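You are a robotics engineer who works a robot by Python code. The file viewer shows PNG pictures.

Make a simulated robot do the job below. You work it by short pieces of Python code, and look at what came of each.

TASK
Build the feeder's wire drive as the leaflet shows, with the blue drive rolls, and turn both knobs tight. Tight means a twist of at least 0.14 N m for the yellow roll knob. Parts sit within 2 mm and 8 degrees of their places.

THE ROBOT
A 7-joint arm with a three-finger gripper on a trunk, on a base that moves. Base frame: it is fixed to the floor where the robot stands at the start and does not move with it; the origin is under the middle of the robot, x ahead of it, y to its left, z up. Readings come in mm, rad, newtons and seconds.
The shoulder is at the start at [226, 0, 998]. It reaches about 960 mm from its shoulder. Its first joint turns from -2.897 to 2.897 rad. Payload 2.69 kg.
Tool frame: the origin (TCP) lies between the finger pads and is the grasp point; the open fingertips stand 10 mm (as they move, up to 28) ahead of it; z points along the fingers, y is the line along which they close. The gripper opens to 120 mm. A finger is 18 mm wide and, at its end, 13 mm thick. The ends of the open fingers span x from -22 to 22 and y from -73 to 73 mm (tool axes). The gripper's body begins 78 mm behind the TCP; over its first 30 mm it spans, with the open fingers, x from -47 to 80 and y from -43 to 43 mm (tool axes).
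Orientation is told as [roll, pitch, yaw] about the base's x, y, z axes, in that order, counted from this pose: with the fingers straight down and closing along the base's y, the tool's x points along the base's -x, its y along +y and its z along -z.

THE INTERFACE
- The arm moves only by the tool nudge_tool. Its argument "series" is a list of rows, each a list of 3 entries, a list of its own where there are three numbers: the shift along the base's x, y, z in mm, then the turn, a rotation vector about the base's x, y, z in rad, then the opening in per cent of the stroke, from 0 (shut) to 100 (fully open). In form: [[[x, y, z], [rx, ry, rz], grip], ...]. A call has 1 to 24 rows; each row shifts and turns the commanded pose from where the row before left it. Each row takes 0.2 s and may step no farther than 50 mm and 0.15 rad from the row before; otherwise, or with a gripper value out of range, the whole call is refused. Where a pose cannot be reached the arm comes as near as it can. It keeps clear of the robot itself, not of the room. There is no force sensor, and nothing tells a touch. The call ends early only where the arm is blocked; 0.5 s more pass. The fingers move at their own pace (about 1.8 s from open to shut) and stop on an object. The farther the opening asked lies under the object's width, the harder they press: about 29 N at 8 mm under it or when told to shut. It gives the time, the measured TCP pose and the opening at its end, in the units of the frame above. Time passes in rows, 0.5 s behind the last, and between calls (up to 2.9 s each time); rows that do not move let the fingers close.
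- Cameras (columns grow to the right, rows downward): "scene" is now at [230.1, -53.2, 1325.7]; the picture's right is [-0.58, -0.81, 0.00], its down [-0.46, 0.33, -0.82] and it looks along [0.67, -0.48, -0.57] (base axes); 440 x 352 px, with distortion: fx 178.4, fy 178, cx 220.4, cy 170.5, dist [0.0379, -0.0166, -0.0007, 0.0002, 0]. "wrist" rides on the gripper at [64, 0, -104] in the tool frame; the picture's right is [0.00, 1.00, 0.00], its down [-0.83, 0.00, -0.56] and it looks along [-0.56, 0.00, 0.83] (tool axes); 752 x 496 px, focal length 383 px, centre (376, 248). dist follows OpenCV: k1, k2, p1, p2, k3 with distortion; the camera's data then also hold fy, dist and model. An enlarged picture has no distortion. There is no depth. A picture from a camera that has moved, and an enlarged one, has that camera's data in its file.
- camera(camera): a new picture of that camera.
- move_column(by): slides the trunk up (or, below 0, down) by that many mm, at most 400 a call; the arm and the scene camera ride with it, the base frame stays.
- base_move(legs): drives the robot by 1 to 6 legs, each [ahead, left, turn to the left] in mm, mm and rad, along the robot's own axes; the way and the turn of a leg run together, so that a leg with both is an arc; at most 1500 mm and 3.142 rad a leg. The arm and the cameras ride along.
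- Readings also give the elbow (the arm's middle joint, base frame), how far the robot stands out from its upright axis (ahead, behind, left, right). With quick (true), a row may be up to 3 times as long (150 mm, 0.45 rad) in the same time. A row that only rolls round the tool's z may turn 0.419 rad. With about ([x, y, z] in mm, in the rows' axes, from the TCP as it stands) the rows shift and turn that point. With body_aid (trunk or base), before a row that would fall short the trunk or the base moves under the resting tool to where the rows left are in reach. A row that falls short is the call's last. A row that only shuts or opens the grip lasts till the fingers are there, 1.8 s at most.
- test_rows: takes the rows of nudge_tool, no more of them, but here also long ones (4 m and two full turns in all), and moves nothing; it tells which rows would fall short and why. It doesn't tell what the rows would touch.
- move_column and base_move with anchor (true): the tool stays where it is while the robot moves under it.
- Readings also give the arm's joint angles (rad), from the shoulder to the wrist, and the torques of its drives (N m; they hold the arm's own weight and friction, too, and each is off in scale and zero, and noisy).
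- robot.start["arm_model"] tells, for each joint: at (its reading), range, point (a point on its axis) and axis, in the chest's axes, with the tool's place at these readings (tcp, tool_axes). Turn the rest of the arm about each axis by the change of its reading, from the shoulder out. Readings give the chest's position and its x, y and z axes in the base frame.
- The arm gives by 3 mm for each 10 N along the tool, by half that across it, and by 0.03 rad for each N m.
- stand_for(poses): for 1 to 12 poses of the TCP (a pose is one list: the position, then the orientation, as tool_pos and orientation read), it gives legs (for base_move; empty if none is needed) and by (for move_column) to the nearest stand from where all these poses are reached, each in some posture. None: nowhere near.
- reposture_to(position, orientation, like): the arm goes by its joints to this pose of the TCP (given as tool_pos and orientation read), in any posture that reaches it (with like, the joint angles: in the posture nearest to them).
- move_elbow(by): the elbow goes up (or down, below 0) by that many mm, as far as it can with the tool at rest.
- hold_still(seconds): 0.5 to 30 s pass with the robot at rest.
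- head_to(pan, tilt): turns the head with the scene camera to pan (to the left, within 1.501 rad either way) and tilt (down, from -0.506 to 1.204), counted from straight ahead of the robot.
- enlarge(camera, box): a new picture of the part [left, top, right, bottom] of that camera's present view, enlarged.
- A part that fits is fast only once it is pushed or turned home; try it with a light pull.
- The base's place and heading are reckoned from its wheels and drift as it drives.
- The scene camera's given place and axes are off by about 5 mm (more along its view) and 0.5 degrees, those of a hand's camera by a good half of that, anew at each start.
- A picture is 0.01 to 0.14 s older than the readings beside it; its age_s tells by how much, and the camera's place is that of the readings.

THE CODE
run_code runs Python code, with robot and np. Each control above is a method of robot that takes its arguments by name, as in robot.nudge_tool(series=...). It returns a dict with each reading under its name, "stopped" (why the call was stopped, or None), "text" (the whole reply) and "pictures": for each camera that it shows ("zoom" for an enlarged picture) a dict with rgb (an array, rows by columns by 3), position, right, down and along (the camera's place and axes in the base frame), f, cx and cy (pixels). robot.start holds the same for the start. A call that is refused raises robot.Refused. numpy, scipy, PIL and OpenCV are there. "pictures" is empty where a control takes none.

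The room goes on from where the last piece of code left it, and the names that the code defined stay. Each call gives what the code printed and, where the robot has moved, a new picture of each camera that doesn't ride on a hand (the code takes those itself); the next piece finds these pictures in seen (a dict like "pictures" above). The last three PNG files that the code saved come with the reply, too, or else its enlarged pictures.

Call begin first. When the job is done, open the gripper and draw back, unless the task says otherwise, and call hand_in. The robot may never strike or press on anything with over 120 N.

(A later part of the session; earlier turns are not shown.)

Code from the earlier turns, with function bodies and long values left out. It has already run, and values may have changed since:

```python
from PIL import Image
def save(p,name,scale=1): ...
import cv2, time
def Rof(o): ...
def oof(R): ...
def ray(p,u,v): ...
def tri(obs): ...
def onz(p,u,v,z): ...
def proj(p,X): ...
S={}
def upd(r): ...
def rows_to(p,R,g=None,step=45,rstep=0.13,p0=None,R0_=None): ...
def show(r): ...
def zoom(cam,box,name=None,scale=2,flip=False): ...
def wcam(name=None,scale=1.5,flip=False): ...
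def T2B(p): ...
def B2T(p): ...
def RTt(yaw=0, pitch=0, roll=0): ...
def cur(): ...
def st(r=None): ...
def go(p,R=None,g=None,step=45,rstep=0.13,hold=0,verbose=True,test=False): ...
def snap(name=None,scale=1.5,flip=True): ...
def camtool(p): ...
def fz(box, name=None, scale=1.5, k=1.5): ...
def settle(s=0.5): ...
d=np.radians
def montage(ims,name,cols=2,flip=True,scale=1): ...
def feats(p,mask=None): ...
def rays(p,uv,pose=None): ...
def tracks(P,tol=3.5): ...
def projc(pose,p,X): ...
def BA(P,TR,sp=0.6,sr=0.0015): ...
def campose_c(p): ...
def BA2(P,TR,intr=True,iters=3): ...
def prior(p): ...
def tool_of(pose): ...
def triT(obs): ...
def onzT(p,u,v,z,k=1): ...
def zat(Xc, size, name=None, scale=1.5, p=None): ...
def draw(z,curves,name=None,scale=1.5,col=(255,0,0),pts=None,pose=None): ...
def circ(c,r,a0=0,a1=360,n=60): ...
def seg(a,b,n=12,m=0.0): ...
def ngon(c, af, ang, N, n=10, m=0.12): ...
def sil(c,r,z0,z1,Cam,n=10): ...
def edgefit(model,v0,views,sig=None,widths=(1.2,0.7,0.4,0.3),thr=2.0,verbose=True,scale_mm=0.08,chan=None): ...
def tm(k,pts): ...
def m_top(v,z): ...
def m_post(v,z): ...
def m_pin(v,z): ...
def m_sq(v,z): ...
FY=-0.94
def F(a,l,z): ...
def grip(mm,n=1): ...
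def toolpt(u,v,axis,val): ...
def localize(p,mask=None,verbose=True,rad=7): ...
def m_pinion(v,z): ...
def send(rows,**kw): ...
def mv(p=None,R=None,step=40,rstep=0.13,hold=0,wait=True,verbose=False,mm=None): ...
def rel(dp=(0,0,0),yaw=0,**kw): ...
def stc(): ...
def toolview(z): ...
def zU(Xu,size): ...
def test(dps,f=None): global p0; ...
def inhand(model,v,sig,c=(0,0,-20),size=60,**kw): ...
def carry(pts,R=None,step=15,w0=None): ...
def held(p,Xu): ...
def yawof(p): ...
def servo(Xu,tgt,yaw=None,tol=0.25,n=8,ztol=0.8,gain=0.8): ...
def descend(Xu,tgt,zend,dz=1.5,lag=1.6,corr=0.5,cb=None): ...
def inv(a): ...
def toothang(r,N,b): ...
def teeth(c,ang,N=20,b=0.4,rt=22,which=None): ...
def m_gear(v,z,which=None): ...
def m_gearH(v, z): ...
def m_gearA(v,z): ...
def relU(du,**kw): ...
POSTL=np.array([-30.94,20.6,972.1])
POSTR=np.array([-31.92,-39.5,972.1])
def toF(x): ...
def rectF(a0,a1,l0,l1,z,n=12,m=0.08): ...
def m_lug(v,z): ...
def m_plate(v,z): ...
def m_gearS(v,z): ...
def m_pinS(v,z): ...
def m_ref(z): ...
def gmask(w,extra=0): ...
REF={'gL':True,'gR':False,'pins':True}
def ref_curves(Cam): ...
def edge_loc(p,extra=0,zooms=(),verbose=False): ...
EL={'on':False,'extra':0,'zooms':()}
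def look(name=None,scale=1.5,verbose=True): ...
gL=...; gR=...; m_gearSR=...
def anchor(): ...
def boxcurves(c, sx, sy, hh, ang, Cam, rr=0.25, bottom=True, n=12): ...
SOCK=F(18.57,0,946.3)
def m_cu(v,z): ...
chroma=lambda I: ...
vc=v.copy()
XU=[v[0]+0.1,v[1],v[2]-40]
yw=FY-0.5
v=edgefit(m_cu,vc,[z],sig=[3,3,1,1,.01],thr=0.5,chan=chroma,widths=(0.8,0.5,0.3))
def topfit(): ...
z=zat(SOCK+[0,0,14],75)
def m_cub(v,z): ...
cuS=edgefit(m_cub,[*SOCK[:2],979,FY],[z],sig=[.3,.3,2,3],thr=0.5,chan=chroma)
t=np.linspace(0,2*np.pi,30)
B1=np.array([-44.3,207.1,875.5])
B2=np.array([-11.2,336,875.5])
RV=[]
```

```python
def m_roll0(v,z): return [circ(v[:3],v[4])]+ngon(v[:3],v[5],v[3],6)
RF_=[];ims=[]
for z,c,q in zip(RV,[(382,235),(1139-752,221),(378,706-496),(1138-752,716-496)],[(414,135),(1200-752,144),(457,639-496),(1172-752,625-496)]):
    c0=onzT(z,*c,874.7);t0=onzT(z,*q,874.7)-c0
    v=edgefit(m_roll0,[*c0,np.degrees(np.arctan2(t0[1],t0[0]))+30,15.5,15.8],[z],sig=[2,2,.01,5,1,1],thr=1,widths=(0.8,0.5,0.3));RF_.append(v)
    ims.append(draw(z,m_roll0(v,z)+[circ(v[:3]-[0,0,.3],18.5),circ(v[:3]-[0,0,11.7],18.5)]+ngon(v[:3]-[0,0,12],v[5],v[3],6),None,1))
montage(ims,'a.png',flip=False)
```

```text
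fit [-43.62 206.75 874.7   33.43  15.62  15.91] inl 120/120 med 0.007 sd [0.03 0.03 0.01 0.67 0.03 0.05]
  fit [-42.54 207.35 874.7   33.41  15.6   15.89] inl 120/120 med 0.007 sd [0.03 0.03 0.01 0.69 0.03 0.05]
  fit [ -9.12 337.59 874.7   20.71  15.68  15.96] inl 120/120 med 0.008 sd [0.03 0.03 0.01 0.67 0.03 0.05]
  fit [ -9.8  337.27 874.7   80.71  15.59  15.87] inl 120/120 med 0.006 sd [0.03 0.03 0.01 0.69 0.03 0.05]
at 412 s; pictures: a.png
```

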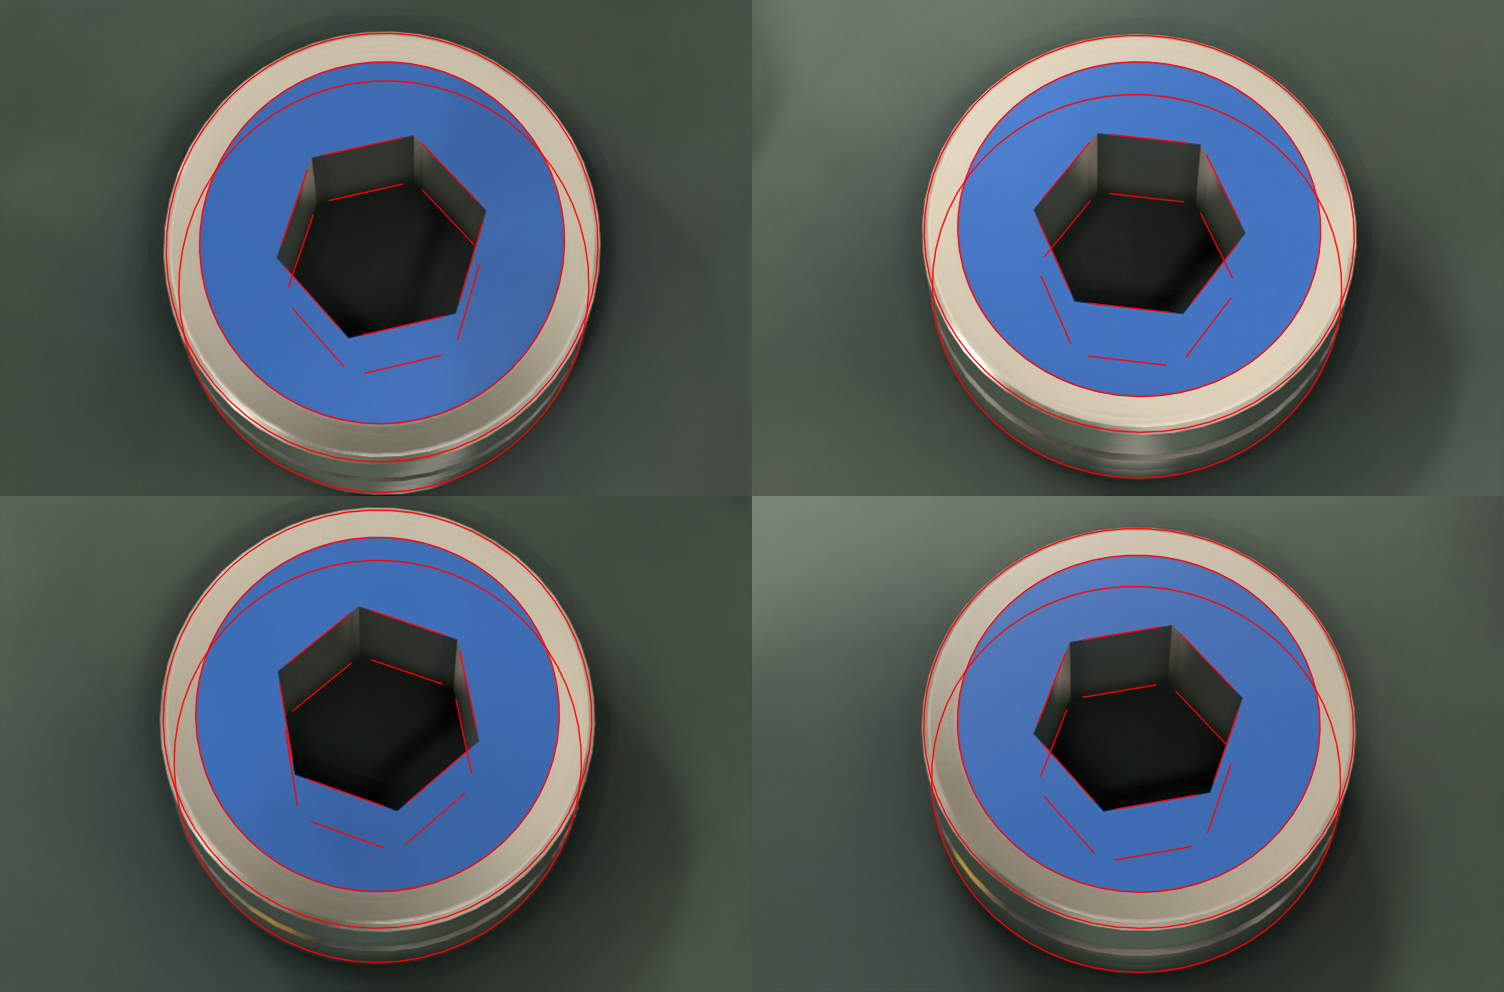

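```python
def m_roll(v,z): return [circ(v[:3],15.5,-70,70,30),circ(v[:3],15.5,125,275,30)]+ngon(v[:3],15.8,v[3],6)
def m_rollA(v,z): return [circ(v[:3],15.5)]+ngon(v[:3],15.8,v[3],6)
sgr=[3,3,3,5];kwr=dict(c=(0,0,-20),size=70)
def pick_roll(B,ang,psi):
    mv([B[0],B[1],S['cp'][2]],RTt(d(psi)),wait=False,mm=50);mv([B[0],B[1],915],step=15,verbose=True)
    p=look();z=zat(B,70);v=edgefit(m_rollA,[*B,ang],[z],sig=sgr,thr=1,widths=(2,1.5,1,0.5,0.3))
    e=v[:3]-held(p,[0,-0.4,-17.6]);print(e)
    rel(e,step=6,verbose=True)
    v,i1=inhand(m_roll,[0,-0.4,-17.6,ang-psi],sgr,**kwr)
    for k in range(2):
        if abs(v[0])>0.8 or abs(v[1]+0.4)>1 or not(-18.3<v[2]<-16.7):
            relU([v[0],v[1]+0.4,v[2]+17.5]);v,i1=inhand(m_roll,[0,-0.4,-17.5,ang-psi],sgr,**kwr)
    grip(33);settle();grip(28.5);settle();stc()
    v,i2=inhand(m_roll,v,sgr,**kwr)
    rel([0,0,5],step=1.5,verbose=True);v,i3=inhand(m_roll,v,sgr,**kwr)
    settle(2);rel([0,0,5],step=5,verbose=True);v,i4=inhand(m_roll,v,sgr,**kwr)
    montage([i1,i4],'a.png',flip=False);return v
v=pick_roll(np.array([-9.7,337.2,875.5]),20.7,21.6)
```

```text
t=415.5 cmd [ -9.7 337.2 915. ] [ 0.   0.  21.6] read-cmd [ 0.8  1.5 -1.9] [-0.2 -0.3  0.2] w 49.9 q6,7 [1.688, 2.637] tq7 0.01
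  loc n=0 TCP [ -9.33 337.86 913.3 ] rpy [-0.28 -0.05 21.81] | vis-cmd [ 0.37  0.66 -1.7 ] [-0.24 -0.15  0.21] edge [0. 0. 0.]
  fit [-10.3  336.9  875.76  20.75] inl 120/120 med 0.011 sd [0.09 0.04 0.22 0.69]
[ -1.169  -0.514 -19.943]
t=417.2 cmd [-10.87 336.69 895.06] [ 0.   0.  21.6] read-cmd [-0.1  0.7 -0.7] [-0.2 -0.3  0.2] w 49.9 q6,7 [1.662, 2.627] tq7 0.06
  fit [  0.84   0.16 -17.29  -1.2 ] inl 120/120 med 0.015 sd [0.1  0.03 0.2  0.72]
  fit [ -0.47  -0.41 -17.3   -1.19] inl 120/120 med 0.013 sd [0.1  0.03 0.2  0.71]
t=420.9 cmd [-10.3  337.51 895.26] [ 0.   0.  21.6] read-cmd [ 1.5  0.3 -2.1] [-0.2 -0.3  0.2] w 36.3 q6,7 [1.662, 2.63] tq7 0.02
  fit [ -0.5   -0.34 -17.31  -1.17] inl 120/120 med 0.015 sd [0.1  0.03 0.2  0.72]
t=422.5 cmd [-10.3  337.51 900.26] [ 0.   0.  21.6] read-cmd [ 2.1 -0.8 -2.3] [-0.2 -0.3  0.2] w 36.3 q6,7 [1.669, 2.63] tq7 0.01
  fit [ -0.5   -0.34 -17.29  -1.18] inl 120/120 med 0.016 sd [0.1  0.03 0.2  0.72]
t=425.6 cmd [-10.3  337.51 905.26] [ 0.   0.  21.6] read-cmd [-0.3 -0.8 -0.1] [-0.2 -0.3  0.2] w 36.3 q6,7 [1.676, 2.634] tq7 0.02
  fit [ -0.51  -0.34 -17.27  -1.21] inl 120/120 med 0.015 sd [0.1  0.03 0.2  0.72]
at 426 s; pictures: scene, a.png
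```

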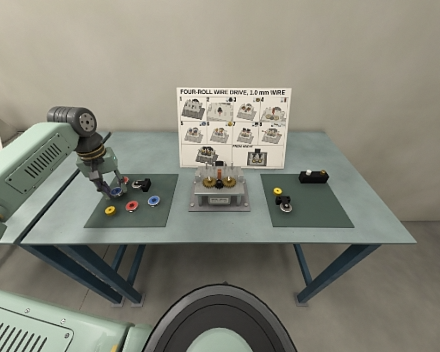

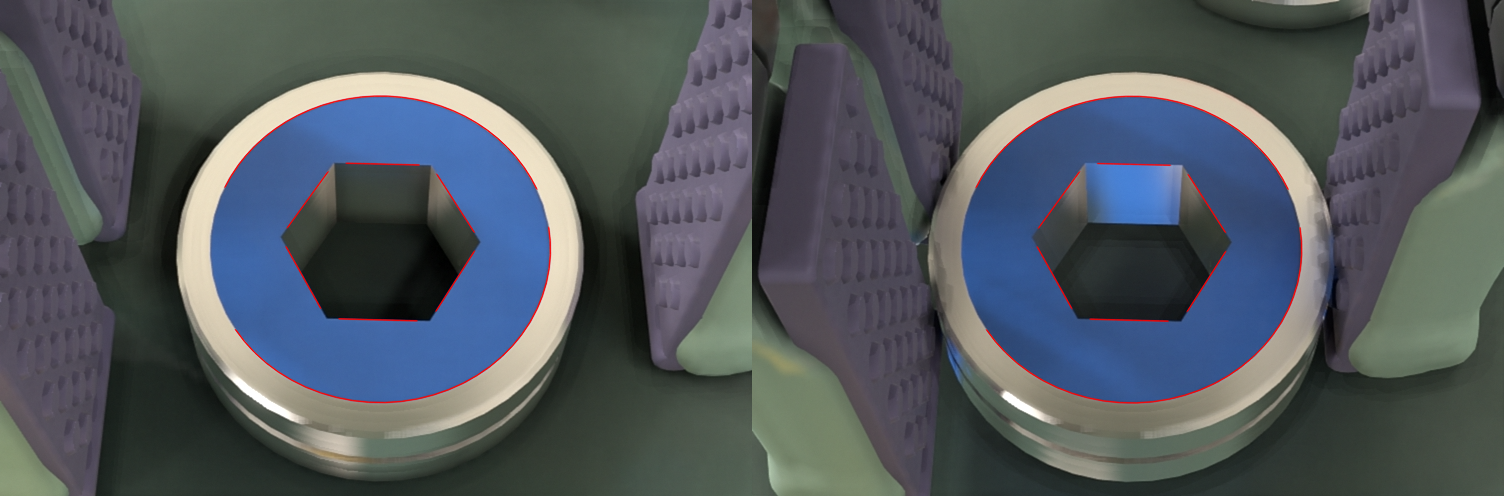

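```python
c=S['cp'].copy()
carry([[c[0],c[1],960],[-25,280,1025]])
carry([[-40,120,1025]],RTt(d(70)));carry([[gR[0],gR[1],1025]],RTt(d(105.27)));carry([[gR[0],gR[1],1010]],step=8);stc()
EL.update(on=True,extra=68,zooms=[(gL[:3],80)])
v,i1=inhand(m_roll,v,sgr,**kwr)
XU=[v[0],v[1],v[2]-12];yw=104.07-v[3];HUB=np.array([gR[0],gR[1],959.1])
servo(XU,[*HUB[:2],975],yw,tol=0.6,n=4)
mv(S['cp']-[0,0,12],step=4)
p=look();draw(p,p['ecs'],'a.png',2)
z=zU((0,0,-28),80);draw(dict(z,pose=p['pose']),m_gearSR(gR,z)+ngon(HUB,15,104.07,6)+[circ(POSTR,2)],'b.png',1.5)
```

```text
t=436.4 cmd [ -31.66  -39.64 1010.  ] [  0.     0.   105.27] read-cmd [-1.3 -1.3 -1.2] [ 0.1 -0.   0.1] w 36.3 q6,7 [1.67, 0.232] tq7 0.0
  fit [ -0.63  -0.34 -17.04  -1.25] inl 119/120 med 0.024 sd [0.1  0.03 0.2  0.73]
   servo 0 err [ 1.25  2.65 -4.35] yaw err -0.07 n 6
   servo 1 err [-0.27 -0.76 -0.48] yaw err -0.07 n 6
   servo 2 err [-0.24  0.32 -0.2 ] yaw err -0.03 n 6
  loc n=2 TCP [-31.77 -38.64 992.17] rpy [ -0.19  -0.03 105.33] | vis-cmd [-1.15 -1.04 -1.09] [ 0.08 -0.17  0.06] edge [-0.57 -0.15 -0.7 ]
at 440 s; pictures: scene, a.png, b.png
```

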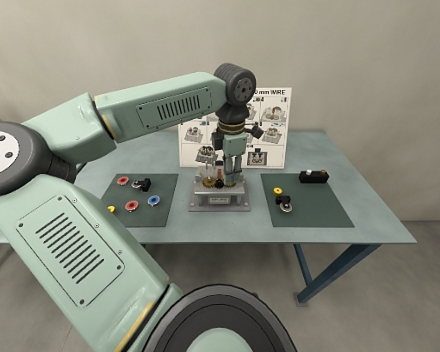

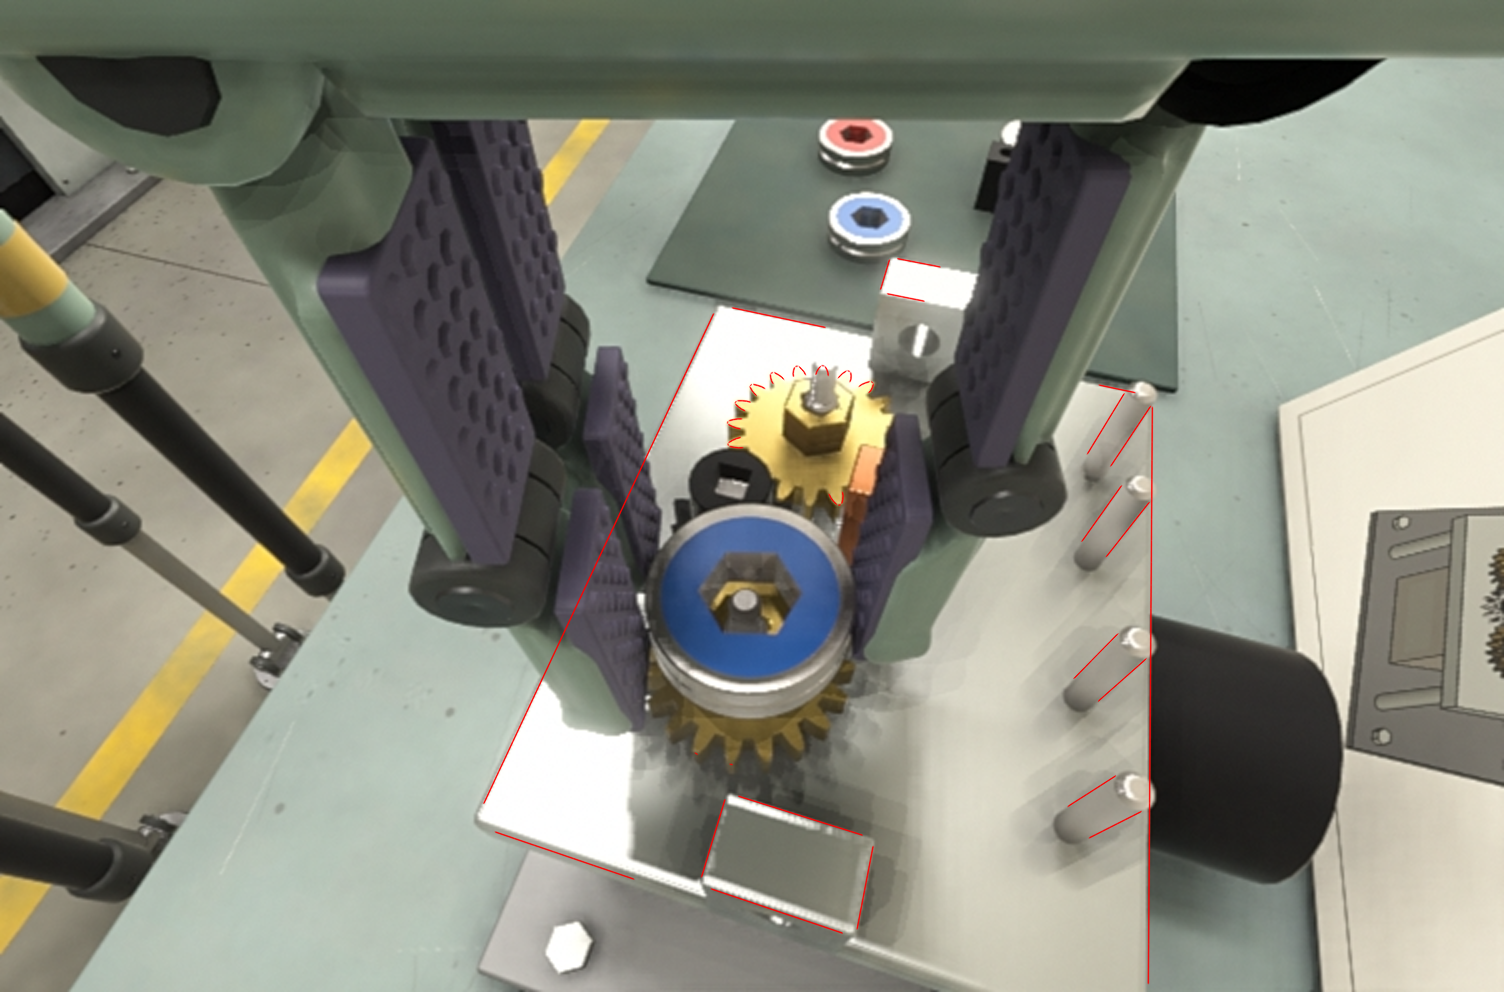

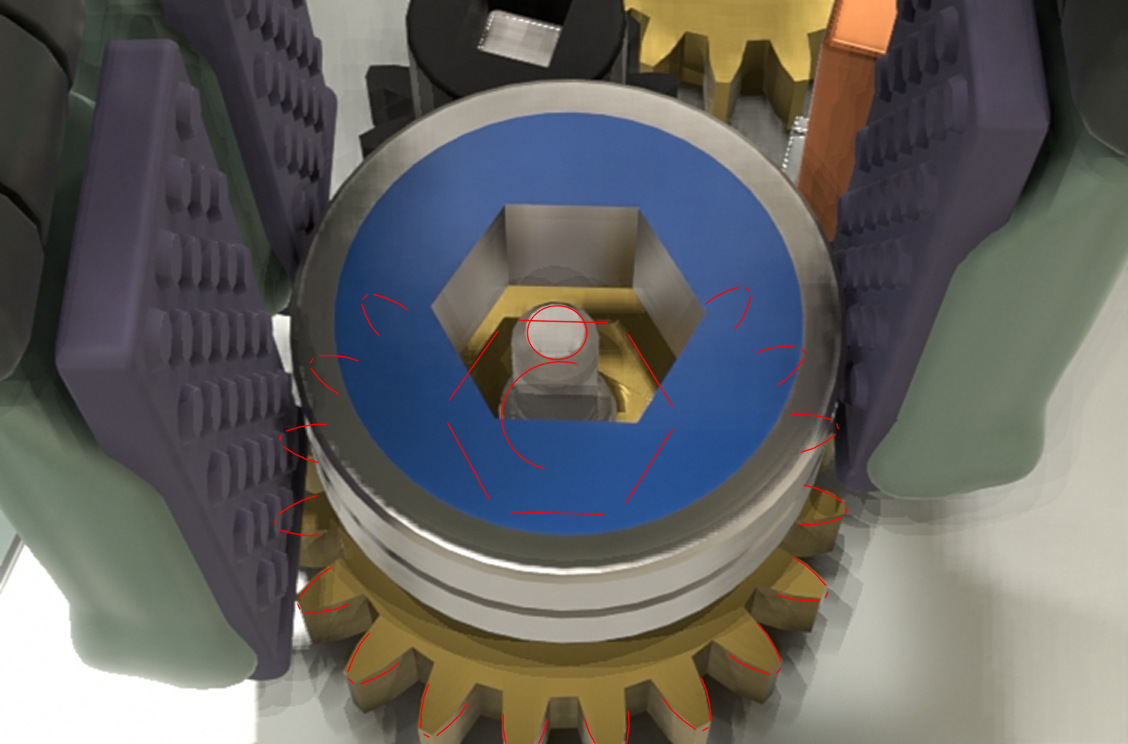

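```python
servo(XU,[*HUB[:2],960.6],yw,tol=0.35,n=6)
ok=descend(XU,HUB,946,dz=1.2,lag=2.0,corr=0.3)
v2,i2=inhand(m_roll,v,sgr,**kwr);Image.fromarray(i2).save('a.png')
zb=held(S['last'],[v2[0],v2[1],v2[2]-12])[2];print(zb)
```

```text
servo 0 err [-0.48 -0.53 -2.49] yaw err -0.03 n 1
   servo 1 err [ 0.45 -0.24  0.51] yaw err -0.05 n 0
   servo 2 err [ 0.45 -0.24  0.5 ] yaw err -0.05 n 0
   servo 3 err [-0.54  0.76 -0.32] yaw err 0.00 n 4
   servo 4 err [-0.53  0.75 -0.25] yaw err -0.00 n 2
   servo 5 err [ 0.45 -0.27  0.12] yaw err -0.01 n 0
   z 960.43 exy [ 0.45 -0.3 ] lag 0.00 rpy [ -0.11  -0.05 105.33] w 36.3 n 2 
   z 959.28 exy [ 0.41 -0.24] lag 0.05 rpy [ -0.09  -0.05 105.33] w 36.3 n 0 
   z 957.17 exy [ 0.34 -0.33] lag -0.85 rpy [ -0.05  -0.08 105.3 ] w 36.3 n 0 
   z 957.22 exy [ 0.33 -0.33] lag 0.39 rpy [ -0.04  -0.08 105.3 ] w 36.3 n 0 
   z 955.80 exy [-0.27  0.12] lag 0.17 rpy [ -0.06  -0.18 105.31] w 36.3 n 0 
   z 954.70 exy [-0.26  0.13] lag 0.27 rpy [ -0.18  -0.04 105.33] w 36.3 n 0 
   z 953.66 exy [-0.29  0.04] lag 0.43 rpy [ -0.04  -0.15 105.31] w 36.3 n 0 
   z 952.13 exy [-0.25  0.14] lag 0.10 rpy [ -0.13  -0.07 105.35] w 36.3 n 0 
   z 950.29 exy [-0.22  0.18] lag -0.54 rpy [ -0.11  -0.06 105.33] w 36.3 n 0 
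   z 949.00 exy [-0.25  0.18] lag -0.62 rpy [ -0.14  -0.02 105.35] w 36.3 n 0 
   z 948.23 exy [-0.22  0.12] lag -0.20 rpy [ -0.28  -0.03 105.33] w 36.3 n 0 
   z 948.20 exy [-0.22  0.12] lag 0.97 rpy [ -0.33  -0.03 105.33] w 36.3 n 0 
   z 948.20 exy [-0.21  0.13] lag 2.17 rpy [ -0.33  -0.02 105.34] w 36.3 n 0 
   resistance
  fit [ -0.55  -0.34 -17.2   -1.3 ] inl 115/120 med 0.017 sd [0.1  0.03 0.2  0.75]
948.0474762166258
at 458 s; pictures: scene, a.png
```

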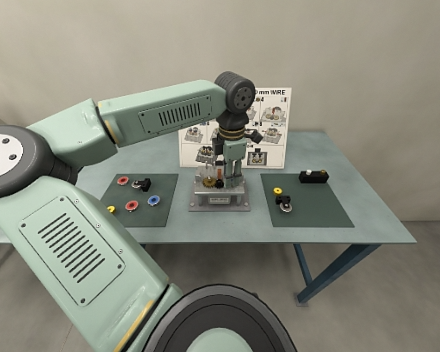

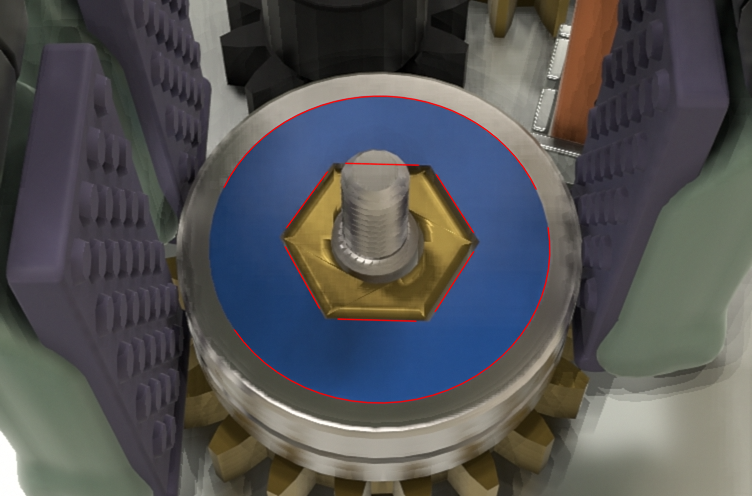

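```python
rel([0,0,2.2],step=1);grip(41.5);settle()
rel([0,0,50],step=8,wait=False);EL.update(on=False,extra=0,zooms=())
mv([-43,120,1030],RTt(d(70)),wait=False);mv([-43,207,990],RTt(d(51.7)),wait=False)
v=pick_roll(np.array([-43.3,207,875.5]),33.4,51.7)
```

```text
t=467.0 cmd [-43.3 207.  915. ] [ 0.   0.  51.7] read-cmd [-0.3 -1.9 -0.4] [ 0.  -0.2 -0.1] w 49.6 q6,7 [1.665, 1.738] tq7 0.09
  loc n=1 TCP [-44.1  206.01 914.33] rpy [ 0.06 -0.13 51.69] | vis-cmd [-0.8  -0.99 -0.67] [ 0.14 -0.03 -0.01] edge [0. 0. 0.]
  fit [-44.71 206.65 877.    33.42] inl 120/120 med 0.011 sd [0.06 0.08 0.22 0.7 ]
[ -0.93    0.845 -19.736]
t=468.8 cmd [-44.23 207.85 895.26] [ 0.   0.  51.7] read-cmd [ 1.9 -1.  -0.7] [ 0.  -0.2 -0.1] w 49.6 q6,7 [1.641, 1.737] tq7 -0.01
  fit [ -0.28  -0.32 -18.17 -18.28] inl 120/120 med 0.011 sd [0.1  0.03 0.19 0.71]
t=471.1 cmd [-44.23 207.85 895.26] [ 0.   0.  51.7] read-cmd [ 1.7 -1.  -0.7] [ 0.1 -0.1 -0.1] w 36.8 q6,7 [1.642, 1.737] tq7 0.05
  fit [ -0.27  -0.4  -18.17 -18.16] inl 120/120 med 0.012 sd [0.1  0.03 0.2  0.72]
t=472.7 cmd [-44.23 207.85 900.26] [ 0.   0.  51.7] read-cmd [ 0.5 -1.1 -2. ] [ 0.1 -0.1 -0.1] w 36.8 q6,7 [1.646, 1.735] tq7 0.04
  fit [ -0.27  -0.4  -18.17 -18.18] inl 120/120 med 0.012 sd [0.1  0.03 0.2  0.72]
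t=476.0 cmd [-44.23 207.85 905.26] [ 0.   0.  51.7] read-cmd [ 0.  -1.6 -1.4] [ 0.1 -0.1 -0.1] w 36.8 q6,7 [1.653, 1.737] tq7 0.04
  fit [ -0.29  -0.4  -18.13 -18.14] inl 120/120 med 0.014 sd [0.1  0.03 0.2  0.73]
at 476 s; pictures: scene, a.png
```

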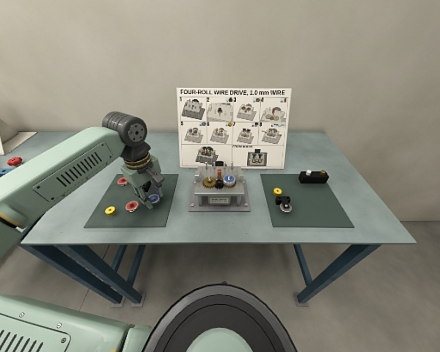

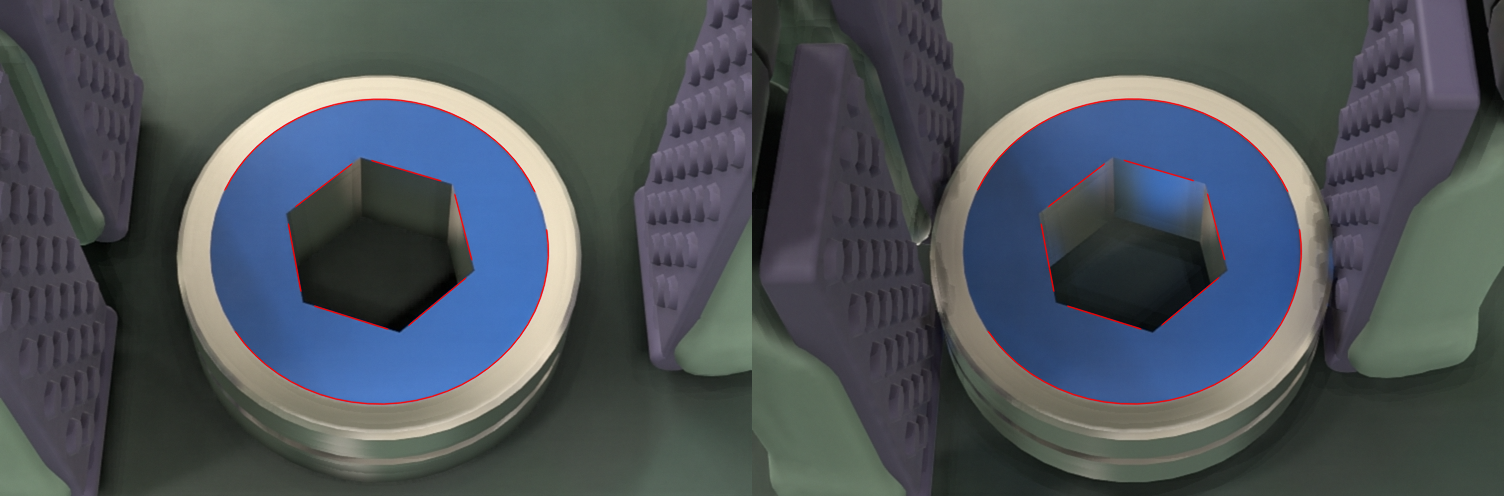

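```python
c=S['cp'].copy();REF['gR']=False
carry([[c[0],c[1],960],[-40,190,1026]])
carry([[gL[0],gL[1],1026]],RTt(d(74.83)));carry([[gL[0],gL[1],1011]],step=8);stc()
EL.update(on=True,extra=68,zooms=[])
v,i1=inhand(m_roll,v,sgr,**kwr)
XU=[v[0],v[1],v[2]-12];yw=56.68-v[3];HUB=np.array([gL[0],gL[1],959.1])
servo(XU,[*HUB[:2],975],yw,tol=0.6,n=4)
mv(S['cp']-[0,0,12],step=4)
servo(XU,[*HUB[:2],960.8],yw,tol=0.5,n=4);p=S['last']
z=zU((0,0,-28),80);draw(dict(z,pose=p['pose']),m_gearS(gL,z)+ngon(HUB,15,56.68,6)+[circ(POSTL,2)],'b.png',1.5)
```

```text
t=483.8 cmd [ -31.07   20.7  1011.  ] [ 0.    0.   74.83] read-cmd [ 1.  -1.4 -0.4] [-0.1 -0.   0.2] w 36.8 q6,7 [1.695, 0.904] tq7 0.05
  fit [ -0.29  -0.39 -18.09 -18.07] inl 119/120 med 0.020 sd [0.1  0.03 0.2  0.76]
   servo 0 err [-0.99  1.57 -4.63] yaw err -0.33 n 40
   servo 1 err [-0.01  0.25  0.88] yaw err 0.20 n 33
   servo 2 err [-0.08  0.27  0.18] yaw err 0.20 n 31
   servo 0 err [ 0.24  0.07 -1.9 ] yaw err 0.21 n 29
   servo 1 err [ 0.17  0.05 -0.27] yaw err 0.26 n 33
at 489 s; pictures: scene, b.png
```

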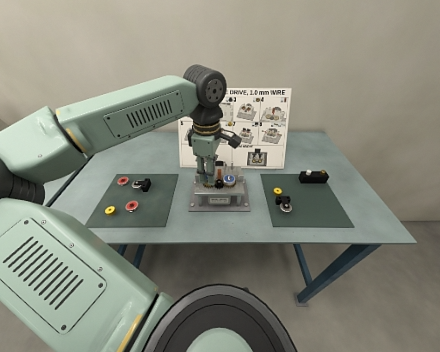

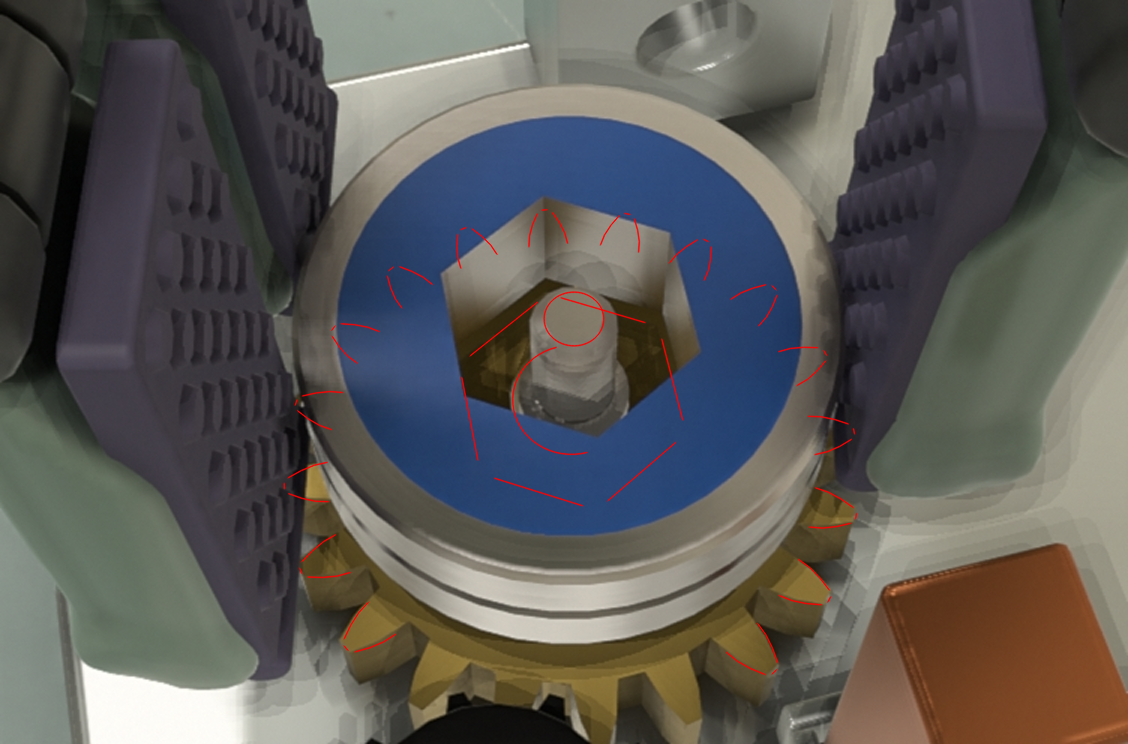

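```python
ok=descend(XU,HUB,946,dz=1.2,lag=2.0,corr=0.3)
v2,i2=inhand(m_roll,v,sgr,**kwr)
zb=held(S['last'],[v2[0],v2[1],v2[2]-12])[2];print(zb)
if zb<948.8:
    rel([0,0,2.2],step=1);grip(42);settle()
    rel([0,0,50],step=8,wait=False);EL.update(on=False,extra=0,zooms=());REF['gL']=False
    mv([-35,-10,1032],RTt(d(FY)),wait=False,mm=110);mv([-48,-10,1022]);p=look();anchor()
    z=zat(F(0,0,955),130)
    rL=edgefit(m_rollA,[*gL[:2],960.1,56.7],[z],sig=sgr,thr=1);rR=edgefit(m_rollA,[*gR[:2],960.1,104],[z],sig=sgr,thr=1)
    draw(z,m_rollA(rL,z)+m_rollA(rR,z),'a.png',1.5)
    KR=np.array([-15.5,-210.4,881]);KV=[]
    mv([-40,-120,1030],wait=False);mv([-20,-210,1010],wait=False,mm=60)
    for P,y in [([-15,-210,960],0),([-45,-210,955],0),([-15,-225,950],60)]:
        mv(P,RTt(d(y)));p=look();KV.append(zat(KR-[0,0,6],55))
    montage([z['rgb'] for z in KV]+[p['rgb']],'b.png')
```

```text
z 961.06 exy [0.16 0.04] lag 0.00 rpy [-0.01  0.07 74.49] w 36.8 n 34 
   z 959.80 exy [0.17 0.15] lag -0.06 rpy [ 0.   -0.01 74.57] w 36.8 n 28 
   z 959.49 exy [0.12 0.14] lag 0.83 rpy [-0.01 -0.02 74.57] w 36.8 n 28 
   z 957.45 exy [0.58 0.2 ] lag -0.01 rpy [-0.11 -0.08 74.61] w 36.8 n 28 
   z 955.91 exy [ 0.46 -0.56] lag -0.35 rpy [ 0.04  0.03 74.6 ] w 36.8 n 27 
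   z 955.60 exy [ 0.39 -0.59] lag 0.54 rpy [ 0.04  0.02 74.62] w 36.8 n 25 
   z 954.12 exy [ 0.04 -0.71] lag 0.26 rpy [-0.09  0.02 74.54] w 36.8 n 26 
   z 952.88 exy [-0.36  0.56] lag 0.22 rpy [ 0.01  0.   74.58] w 36.8 n 24 
   z 951.50 exy [-0.41 -0.38] lag 0.04 rpy [-0.08 -0.05 74.58] w 36.8 n 19 
   z 950.21 exy [-0.48 -0.08] lag -0.05 rpy [ 0.01  0.03 74.57] w 36.8 n 21 
   z 949.94 exy [-0.52 -0.07] lag 0.88 rpy [ 0.    0.03 74.57] w 36.8 n 20 
   z 948.23 exy [ 0.42 -0.03] lag 0.37 rpy [-0.07 -0.11 74.58] w 36.8 n 19 
   z 948.23 exy [ 0.41 -0.01] lag 1.57 rpy [-0.08 -0.11 74.58] w 36.8 n 18 
   z 948.21 exy [ 0.39 -0.02] lag 2.21 rpy [-0.08 -0.12 74.58] w 36.8 n 18 
   resistance
  fit [ -0.27  -0.38 -18.14 -18.08] inl 111/120 med 0.014 sd [0.1  0.03 0.2  0.81]
948.1751738149621
  loc n=101 TCP [ -46.99  -11.69 1020.54] rpy [-0.04 -0.05 -0.62] | vis-cmd [ 1.01 -1.69 -1.46] [-0.04 -0.05  0.32] edge [0. 0. 0.]
  fit [-31.2   20.65 959.86  56.62] inl 110/120 med 0.024 sd [0.13 0.06 0.27 0.88]
  fit [-31.25 -39.94 959.96 104.51] inl 117/120 med 0.021 sd [0.13 0.06 0.27 0.83]
  loc n=24 TCP [ -13.04 -211.12  958.5 ] rpy [-0.05 -0.11 -0.25] | vis-cmd [ 1.96 -1.12 -1.5 ] [-0.05 -0.11 -0.25] edge [0. 0. 0.]
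  loc n=19 TCP [ -44.11 -210.98  954.22] rpy [ 0.02 -0.03 -0.27] | vis-cmd [ 0.89 -0.98 -0.78] [ 0.02 -0.03 -0.27] edge [0. 0. 0.]
  loc n=2 TCP [ -16.91 -224.6   949.58] rpy [ 0.09 -0.   59.91] | vis-cmd [-1.91  0.4  -0.42] [ 0.05  0.08 -0.09] edge [0. 0. 0.]
at 519 s; pictures: scene, a.png, b.png
```

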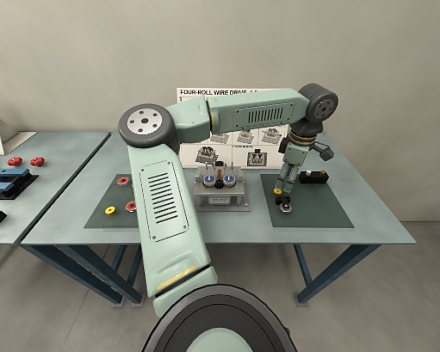

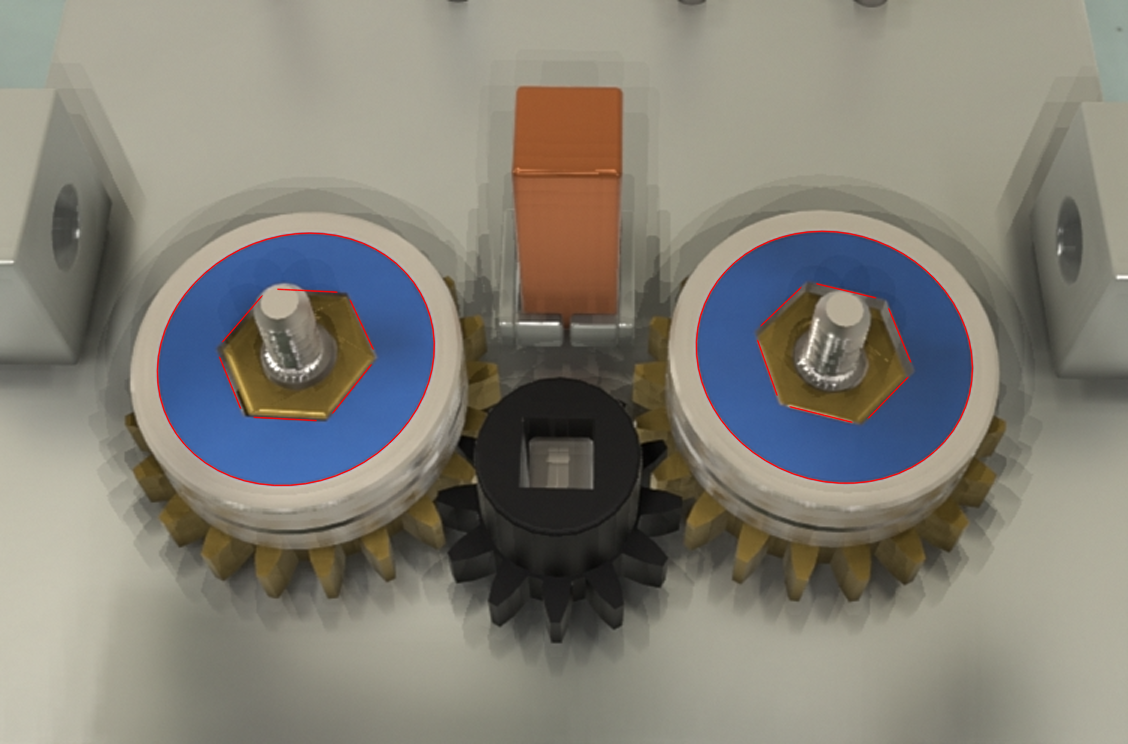

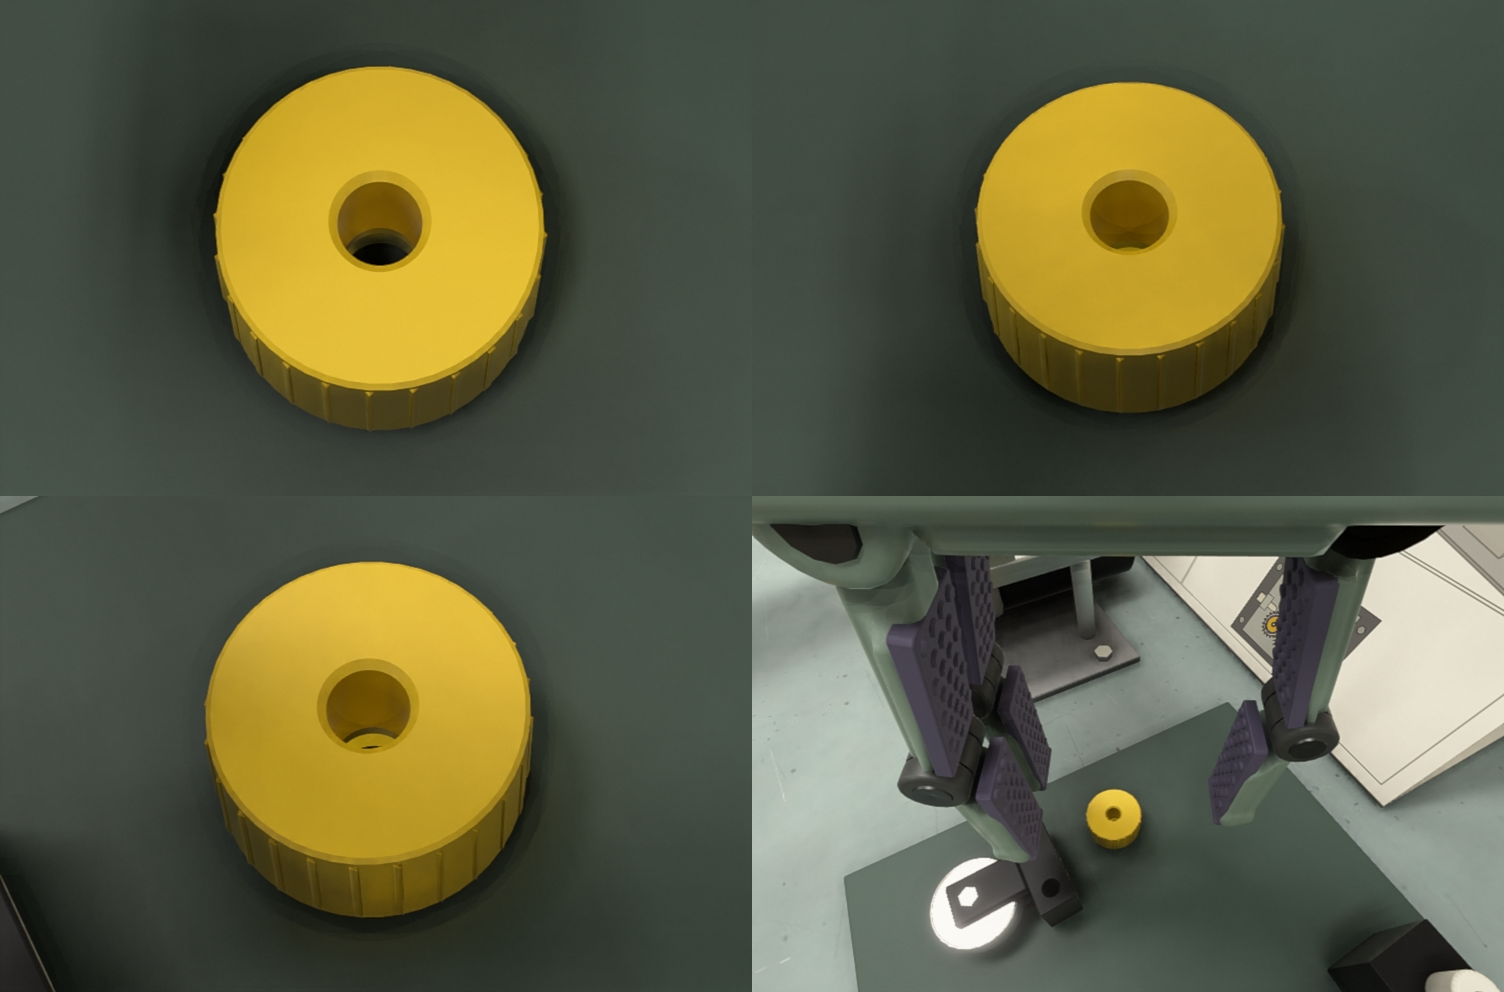

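```python
print(triT([(KV[0],380,220),(KV[1],1129.5-752,212),(KV[2],368.5,706-496)]))
def camang(c,z): q=z['pose'][0][:2]-np.array(c[:2]);return np.degrees(np.arctan2(q[1],q[0]))
def m_knob0(v,z):
    a=camang(v,z);return [circ(v[:3]-[0,0,.5],v[3],a+100,a+260,40),circ(v[:3]-[0,0,.5],v[3],a-60,a+60,30),circ(v[:3],v[4]),circ(v[:3]-[0,0,v[5]],v[3],a-50,a+50,30),circ(v[:3]-[0,0,.7],v[6],a+100,a+260,20)]
ims=[];KF=[]
for z,c in zip(KV,[(380,220),(1129.5-752,212),(368.5,706-496)]):
    c0=onzT(z,*c,881.3)
    v=edgefit(m_knob0,[*c0,13,4,14,3.3],[z],sig=[2,2,.01,1,1,3,1],thr=1,widths=(0.8,0.5,0.3,0.2));KF.append(v);ims.append(draw(z,m_knob0(v,z),None,1))
sc=zoom('scene',[98,200,124,221]);ims.append(cv2.resize(sc['rgb'],(752,496)))
montage(ims,'a.png',flip=False)
```

```text
(array([ -16.023, -210.603,  883.308]), array([0.19 , 0.207, 0.143]))
  fit [ -15.26 -210.74  881.3    13.03    3.4    12.58    3.37] inl 153/180 med 0.020 sd [0.03 0.03 0.01 0.02 0.04 0.25 0.05]
  fit [ -15.15 -210.55  881.3    13.03    3.56   12.73    3.35] inl 149/180 med 0.015 sd [0.03 0.03 0.01 0.03 0.05 0.15 0.05]
  fit [ -15.57 -209.57  881.3    13.03    3.29   12.74    3.35] inl 144/180 med 0.014 sd [0.03 0.03 0.01 0.03 0.05 0.18 0.05]
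at 519 s; pictures: a.png
```

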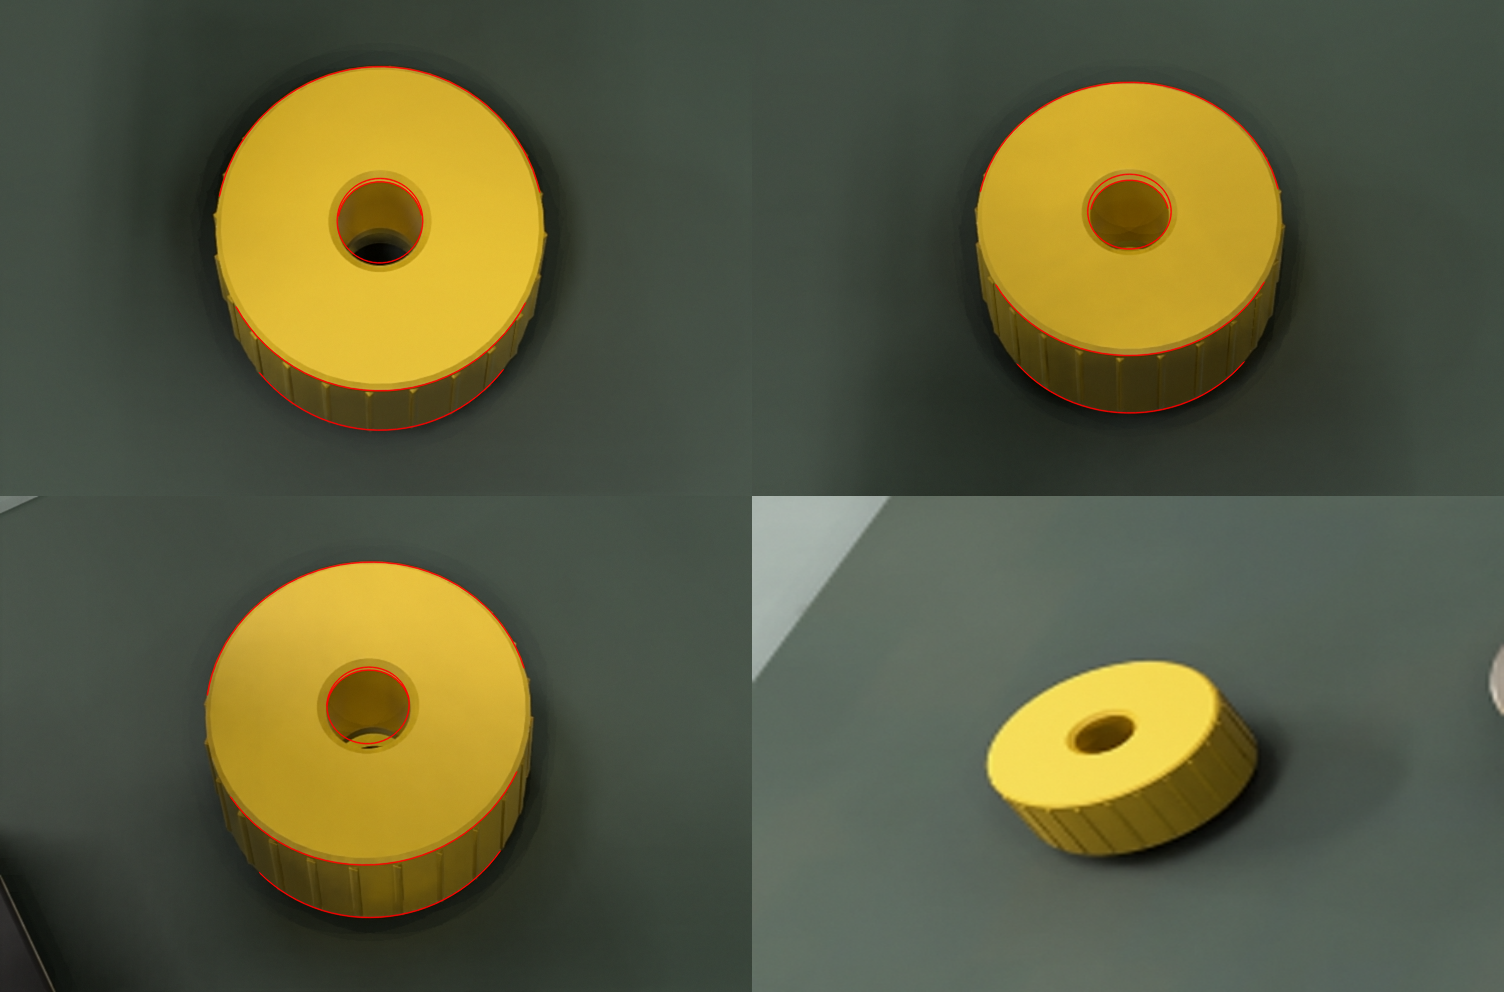

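```python
def rect_pts(x0,x1,y0,y1,n=15):
    t=np.linspace(0,1,n);return np.vstack([np.c_[x0+(x1-x0)*t,np.full(n,y)] for y in(y0,y1)]+[np.c_[np.full(n,x),y0+(y1-y0)*t] for x in(x0,x1)])
def clear(psi,w,obst,th=13.5):
    # smallest distance of obstacle points (relative to TCP, T axes) from the finger ends
    c,s=np.cos(d(psi)),np.sin(d(psi));q=obst@np.array([[c,-s],[s,c]]);out=[]
    for x0,x1,y0,y1 in[(-22,22,w/2,w/2+th),(-9,9,-w/2-th,-w/2)]:
        dx=np.maximum(x0-q[:,0],q[:,0]-x1);dy=np.maximum(y0-q[:,1],q[:,1]-y1)
        out.append(np.where((dx<0)&(dy<0),np.maximum(dx,dy),np.hypot(np.maximum(dx,0),np.maximum(dy,0))).min())
    return round(min(out),1)
for nm,po in(('L',POSTL),('R',POSTR)):
    ob=rect_pts(-6,6,-6,6)+cuS[:2]-po[:2]
    print(nm,[(ps,clear(ps,32,ob)) for ps in range(20,165,5) if clear(ps,32,ob)>0])
def m_knob(v,z):
    v=np.array(v);a=camang(v,z);return [circ(v[:3]-[0,0,.5],13.03,a+115,a+245,40),circ(v[:3]-[0,0,.5],13.03,a-40,a+60,30),circ(v[:3]-[0,0,12.7],13.03,a-30,a+45,24),circ(v[:3]-[0,0,.7],3.35,a+100,a+260,20)]
sgk=[3,3,3];kwk=dict(c=(0,0,-24),size=55)
def pick_knob(B,psi):
    mv([B[0],B[1],S['cp'][2]],RTt(d(psi)),wait=False,mm=38);mv([B[0],B[1],925],step=15,verbose=True)
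    p=look();z=zat(B,60);v=edgefit(m_knob,B,[z],sig=[3,3,1],thr=1,widths=(2,1.5,1,0.5,0.3))
    e=v[:3]-held(p,[0,-0.4,-18.3]);print(e)
    rel(e,step=6,verbose=True)
    v,i1=inhand(m_knob,[0,-0.4,-18.3],sgk,**kwk)
    for k in range(2):
        if abs(v[0])>0.6 or abs(v[1]+0.4)>1 or not(-19<v[2]<-17.5):
            relU([v[0],v[1]+0.4,v[2]+18.3]);v,i1=inhand(m_knob,[0,-0.4,-18.3],sgk,**kwk)
    grip(22);settle();grip(18);settle();stc()
    v,i2=inhand(m_knob,v,sgk,**kwk)
    rel([0,0,5],step=1.5,verbose=True);v,i3=inhand(m_knob,v,sgk,**kwk)
    settle(2);rel([0,0,5],step=5,verbose=True);v,i4=inhand(m_knob,v,sgk,**kwk)
    montage([i1,i4],'a.png',flip=False);return v
v=pick_knob(np.array([-15.3,-210.5,881.5]),0)
```

```text
L [(60, np.float64(1.6)), (65, np.float64(3.5)), (70, np.float64(5.6)), (75, np.float64(8.0)), (80, np.float64(10.5)), (85, np.float64(12.9)), (90, np.float64(15.1)), (95, np.float64(16.5)), (100, np.float64(18.0)), (105, np.float64(19.5)), (110, np.float64(19.6)), (115, np.float64(17.3)), (120, np.float64(14.9)), (125, np.float64(12.5)), (130, np.float64(10.2)), (135, np.float64(7.8)), (140, np.float64(5.5)), (145, np.float64(3.2)), (150, np.float64(1.0))]
R [(30, np.float64(2.0)), (35, np.float64(4.2)), (40, np.float64(6.5)), (45, np.float64(8.8)), (50, np.float64(11.1)), (55, np.float64(13.5)), (60, np.float64(15.9)), (65, np.float64(18.2)), (70, np.float64(20.5)), (75, np.float64(19.5)), (80, np.float64(17.9)), (85, np.float64(16.5)), (90, np.float64(15.0)), (95, np.float64(12.8)), (100, np.float64(10.3)), (105, np.float64(7.8)), (110, np.float64(5.5)), (115, np.float64(3.4)), (120, np.float64(1.5))]
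t=522.1 cmd [ -15.3 -210.5  925. ] [-0.  0.  0.] read-cmd [0.  1.1 0.8] [-0.2  0.1 -0.1] w 38.1 q6,7 [1.684, 1.723] tq7 0.05
  loc n=8 TCP [ -14.57 -210.21  925.6 ] rpy [-0.22  0.09 -0.03] | vis-cmd [0.73 0.29 0.6 ] [-0.22  0.09 -0.03] edge [0. 0. 0.]
  fit [ -15.42 -210.83  881.86] inl 114/114 med 0.010 sd [0.09 0.04 0.23]
[ -0.827  -0.151 -25.443]
t=523.9 cmd [ -16.13 -210.65  899.56] [-0.  0.  0.] read-cmd [-0.6 -0.5 -0.1] [-0.2  0.1 -0.1] w 38.1 q6,7 [1.651, 1.71] tq7 0.06
  fit [  0.8    0.88 -18.34] inl 114/114 med 0.010 sd [0.1  0.04 0.2 ]
  fit [  0.8   -0.13 -17.34] inl 114/114 med 0.010 sd [0.1  0.04 0.2 ]
  fit [ -0.23  -1.14 -18.36] inl 114/114 med 0.011 sd [0.1  0.04 0.2 ]
t=528.4 cmd [ -14.53 -209.1   900.48] [-0.  0.  0.] read-cmd [-0.4 -0.1  0.1] [-0.2  0.  -0.1] w 25.2 q6,7 [1.653, 1.716] tq7 -0.01
  fit [ -0.28  -0.3  -18.47] inl 113/114 med 0.011 sd [0.1  0.04 0.2 ]
t=529.9 cmd [ -14.53 -209.1   905.48] [-0.  0.  0.] read-cmd [ 0.8  0.8 -1.3] [-0.2  0.1 -0.1] w 25.2 q6,7 [1.658, 1.719] tq7 0.06
  fit [ -0.27  -0.3  -18.48] inl 112/114 med 0.012 sd [0.1  0.04 0.2 ]
t=533.0 cmd [ -14.53 -209.1   910.48] [-0.  0.  0.] read-cmd [ 0.7  0.2 -1. ] [-0.2  0.1 -0.1] w 25.2 q6,7 [1.665, 1.719] tq7 0.03
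  fit [ -0.27  -0.3  -18.49] inl 112/114 med 0.012 sd [0.1  0.04 0.2 ]
at 533 s; pictures: scene, a.png
```

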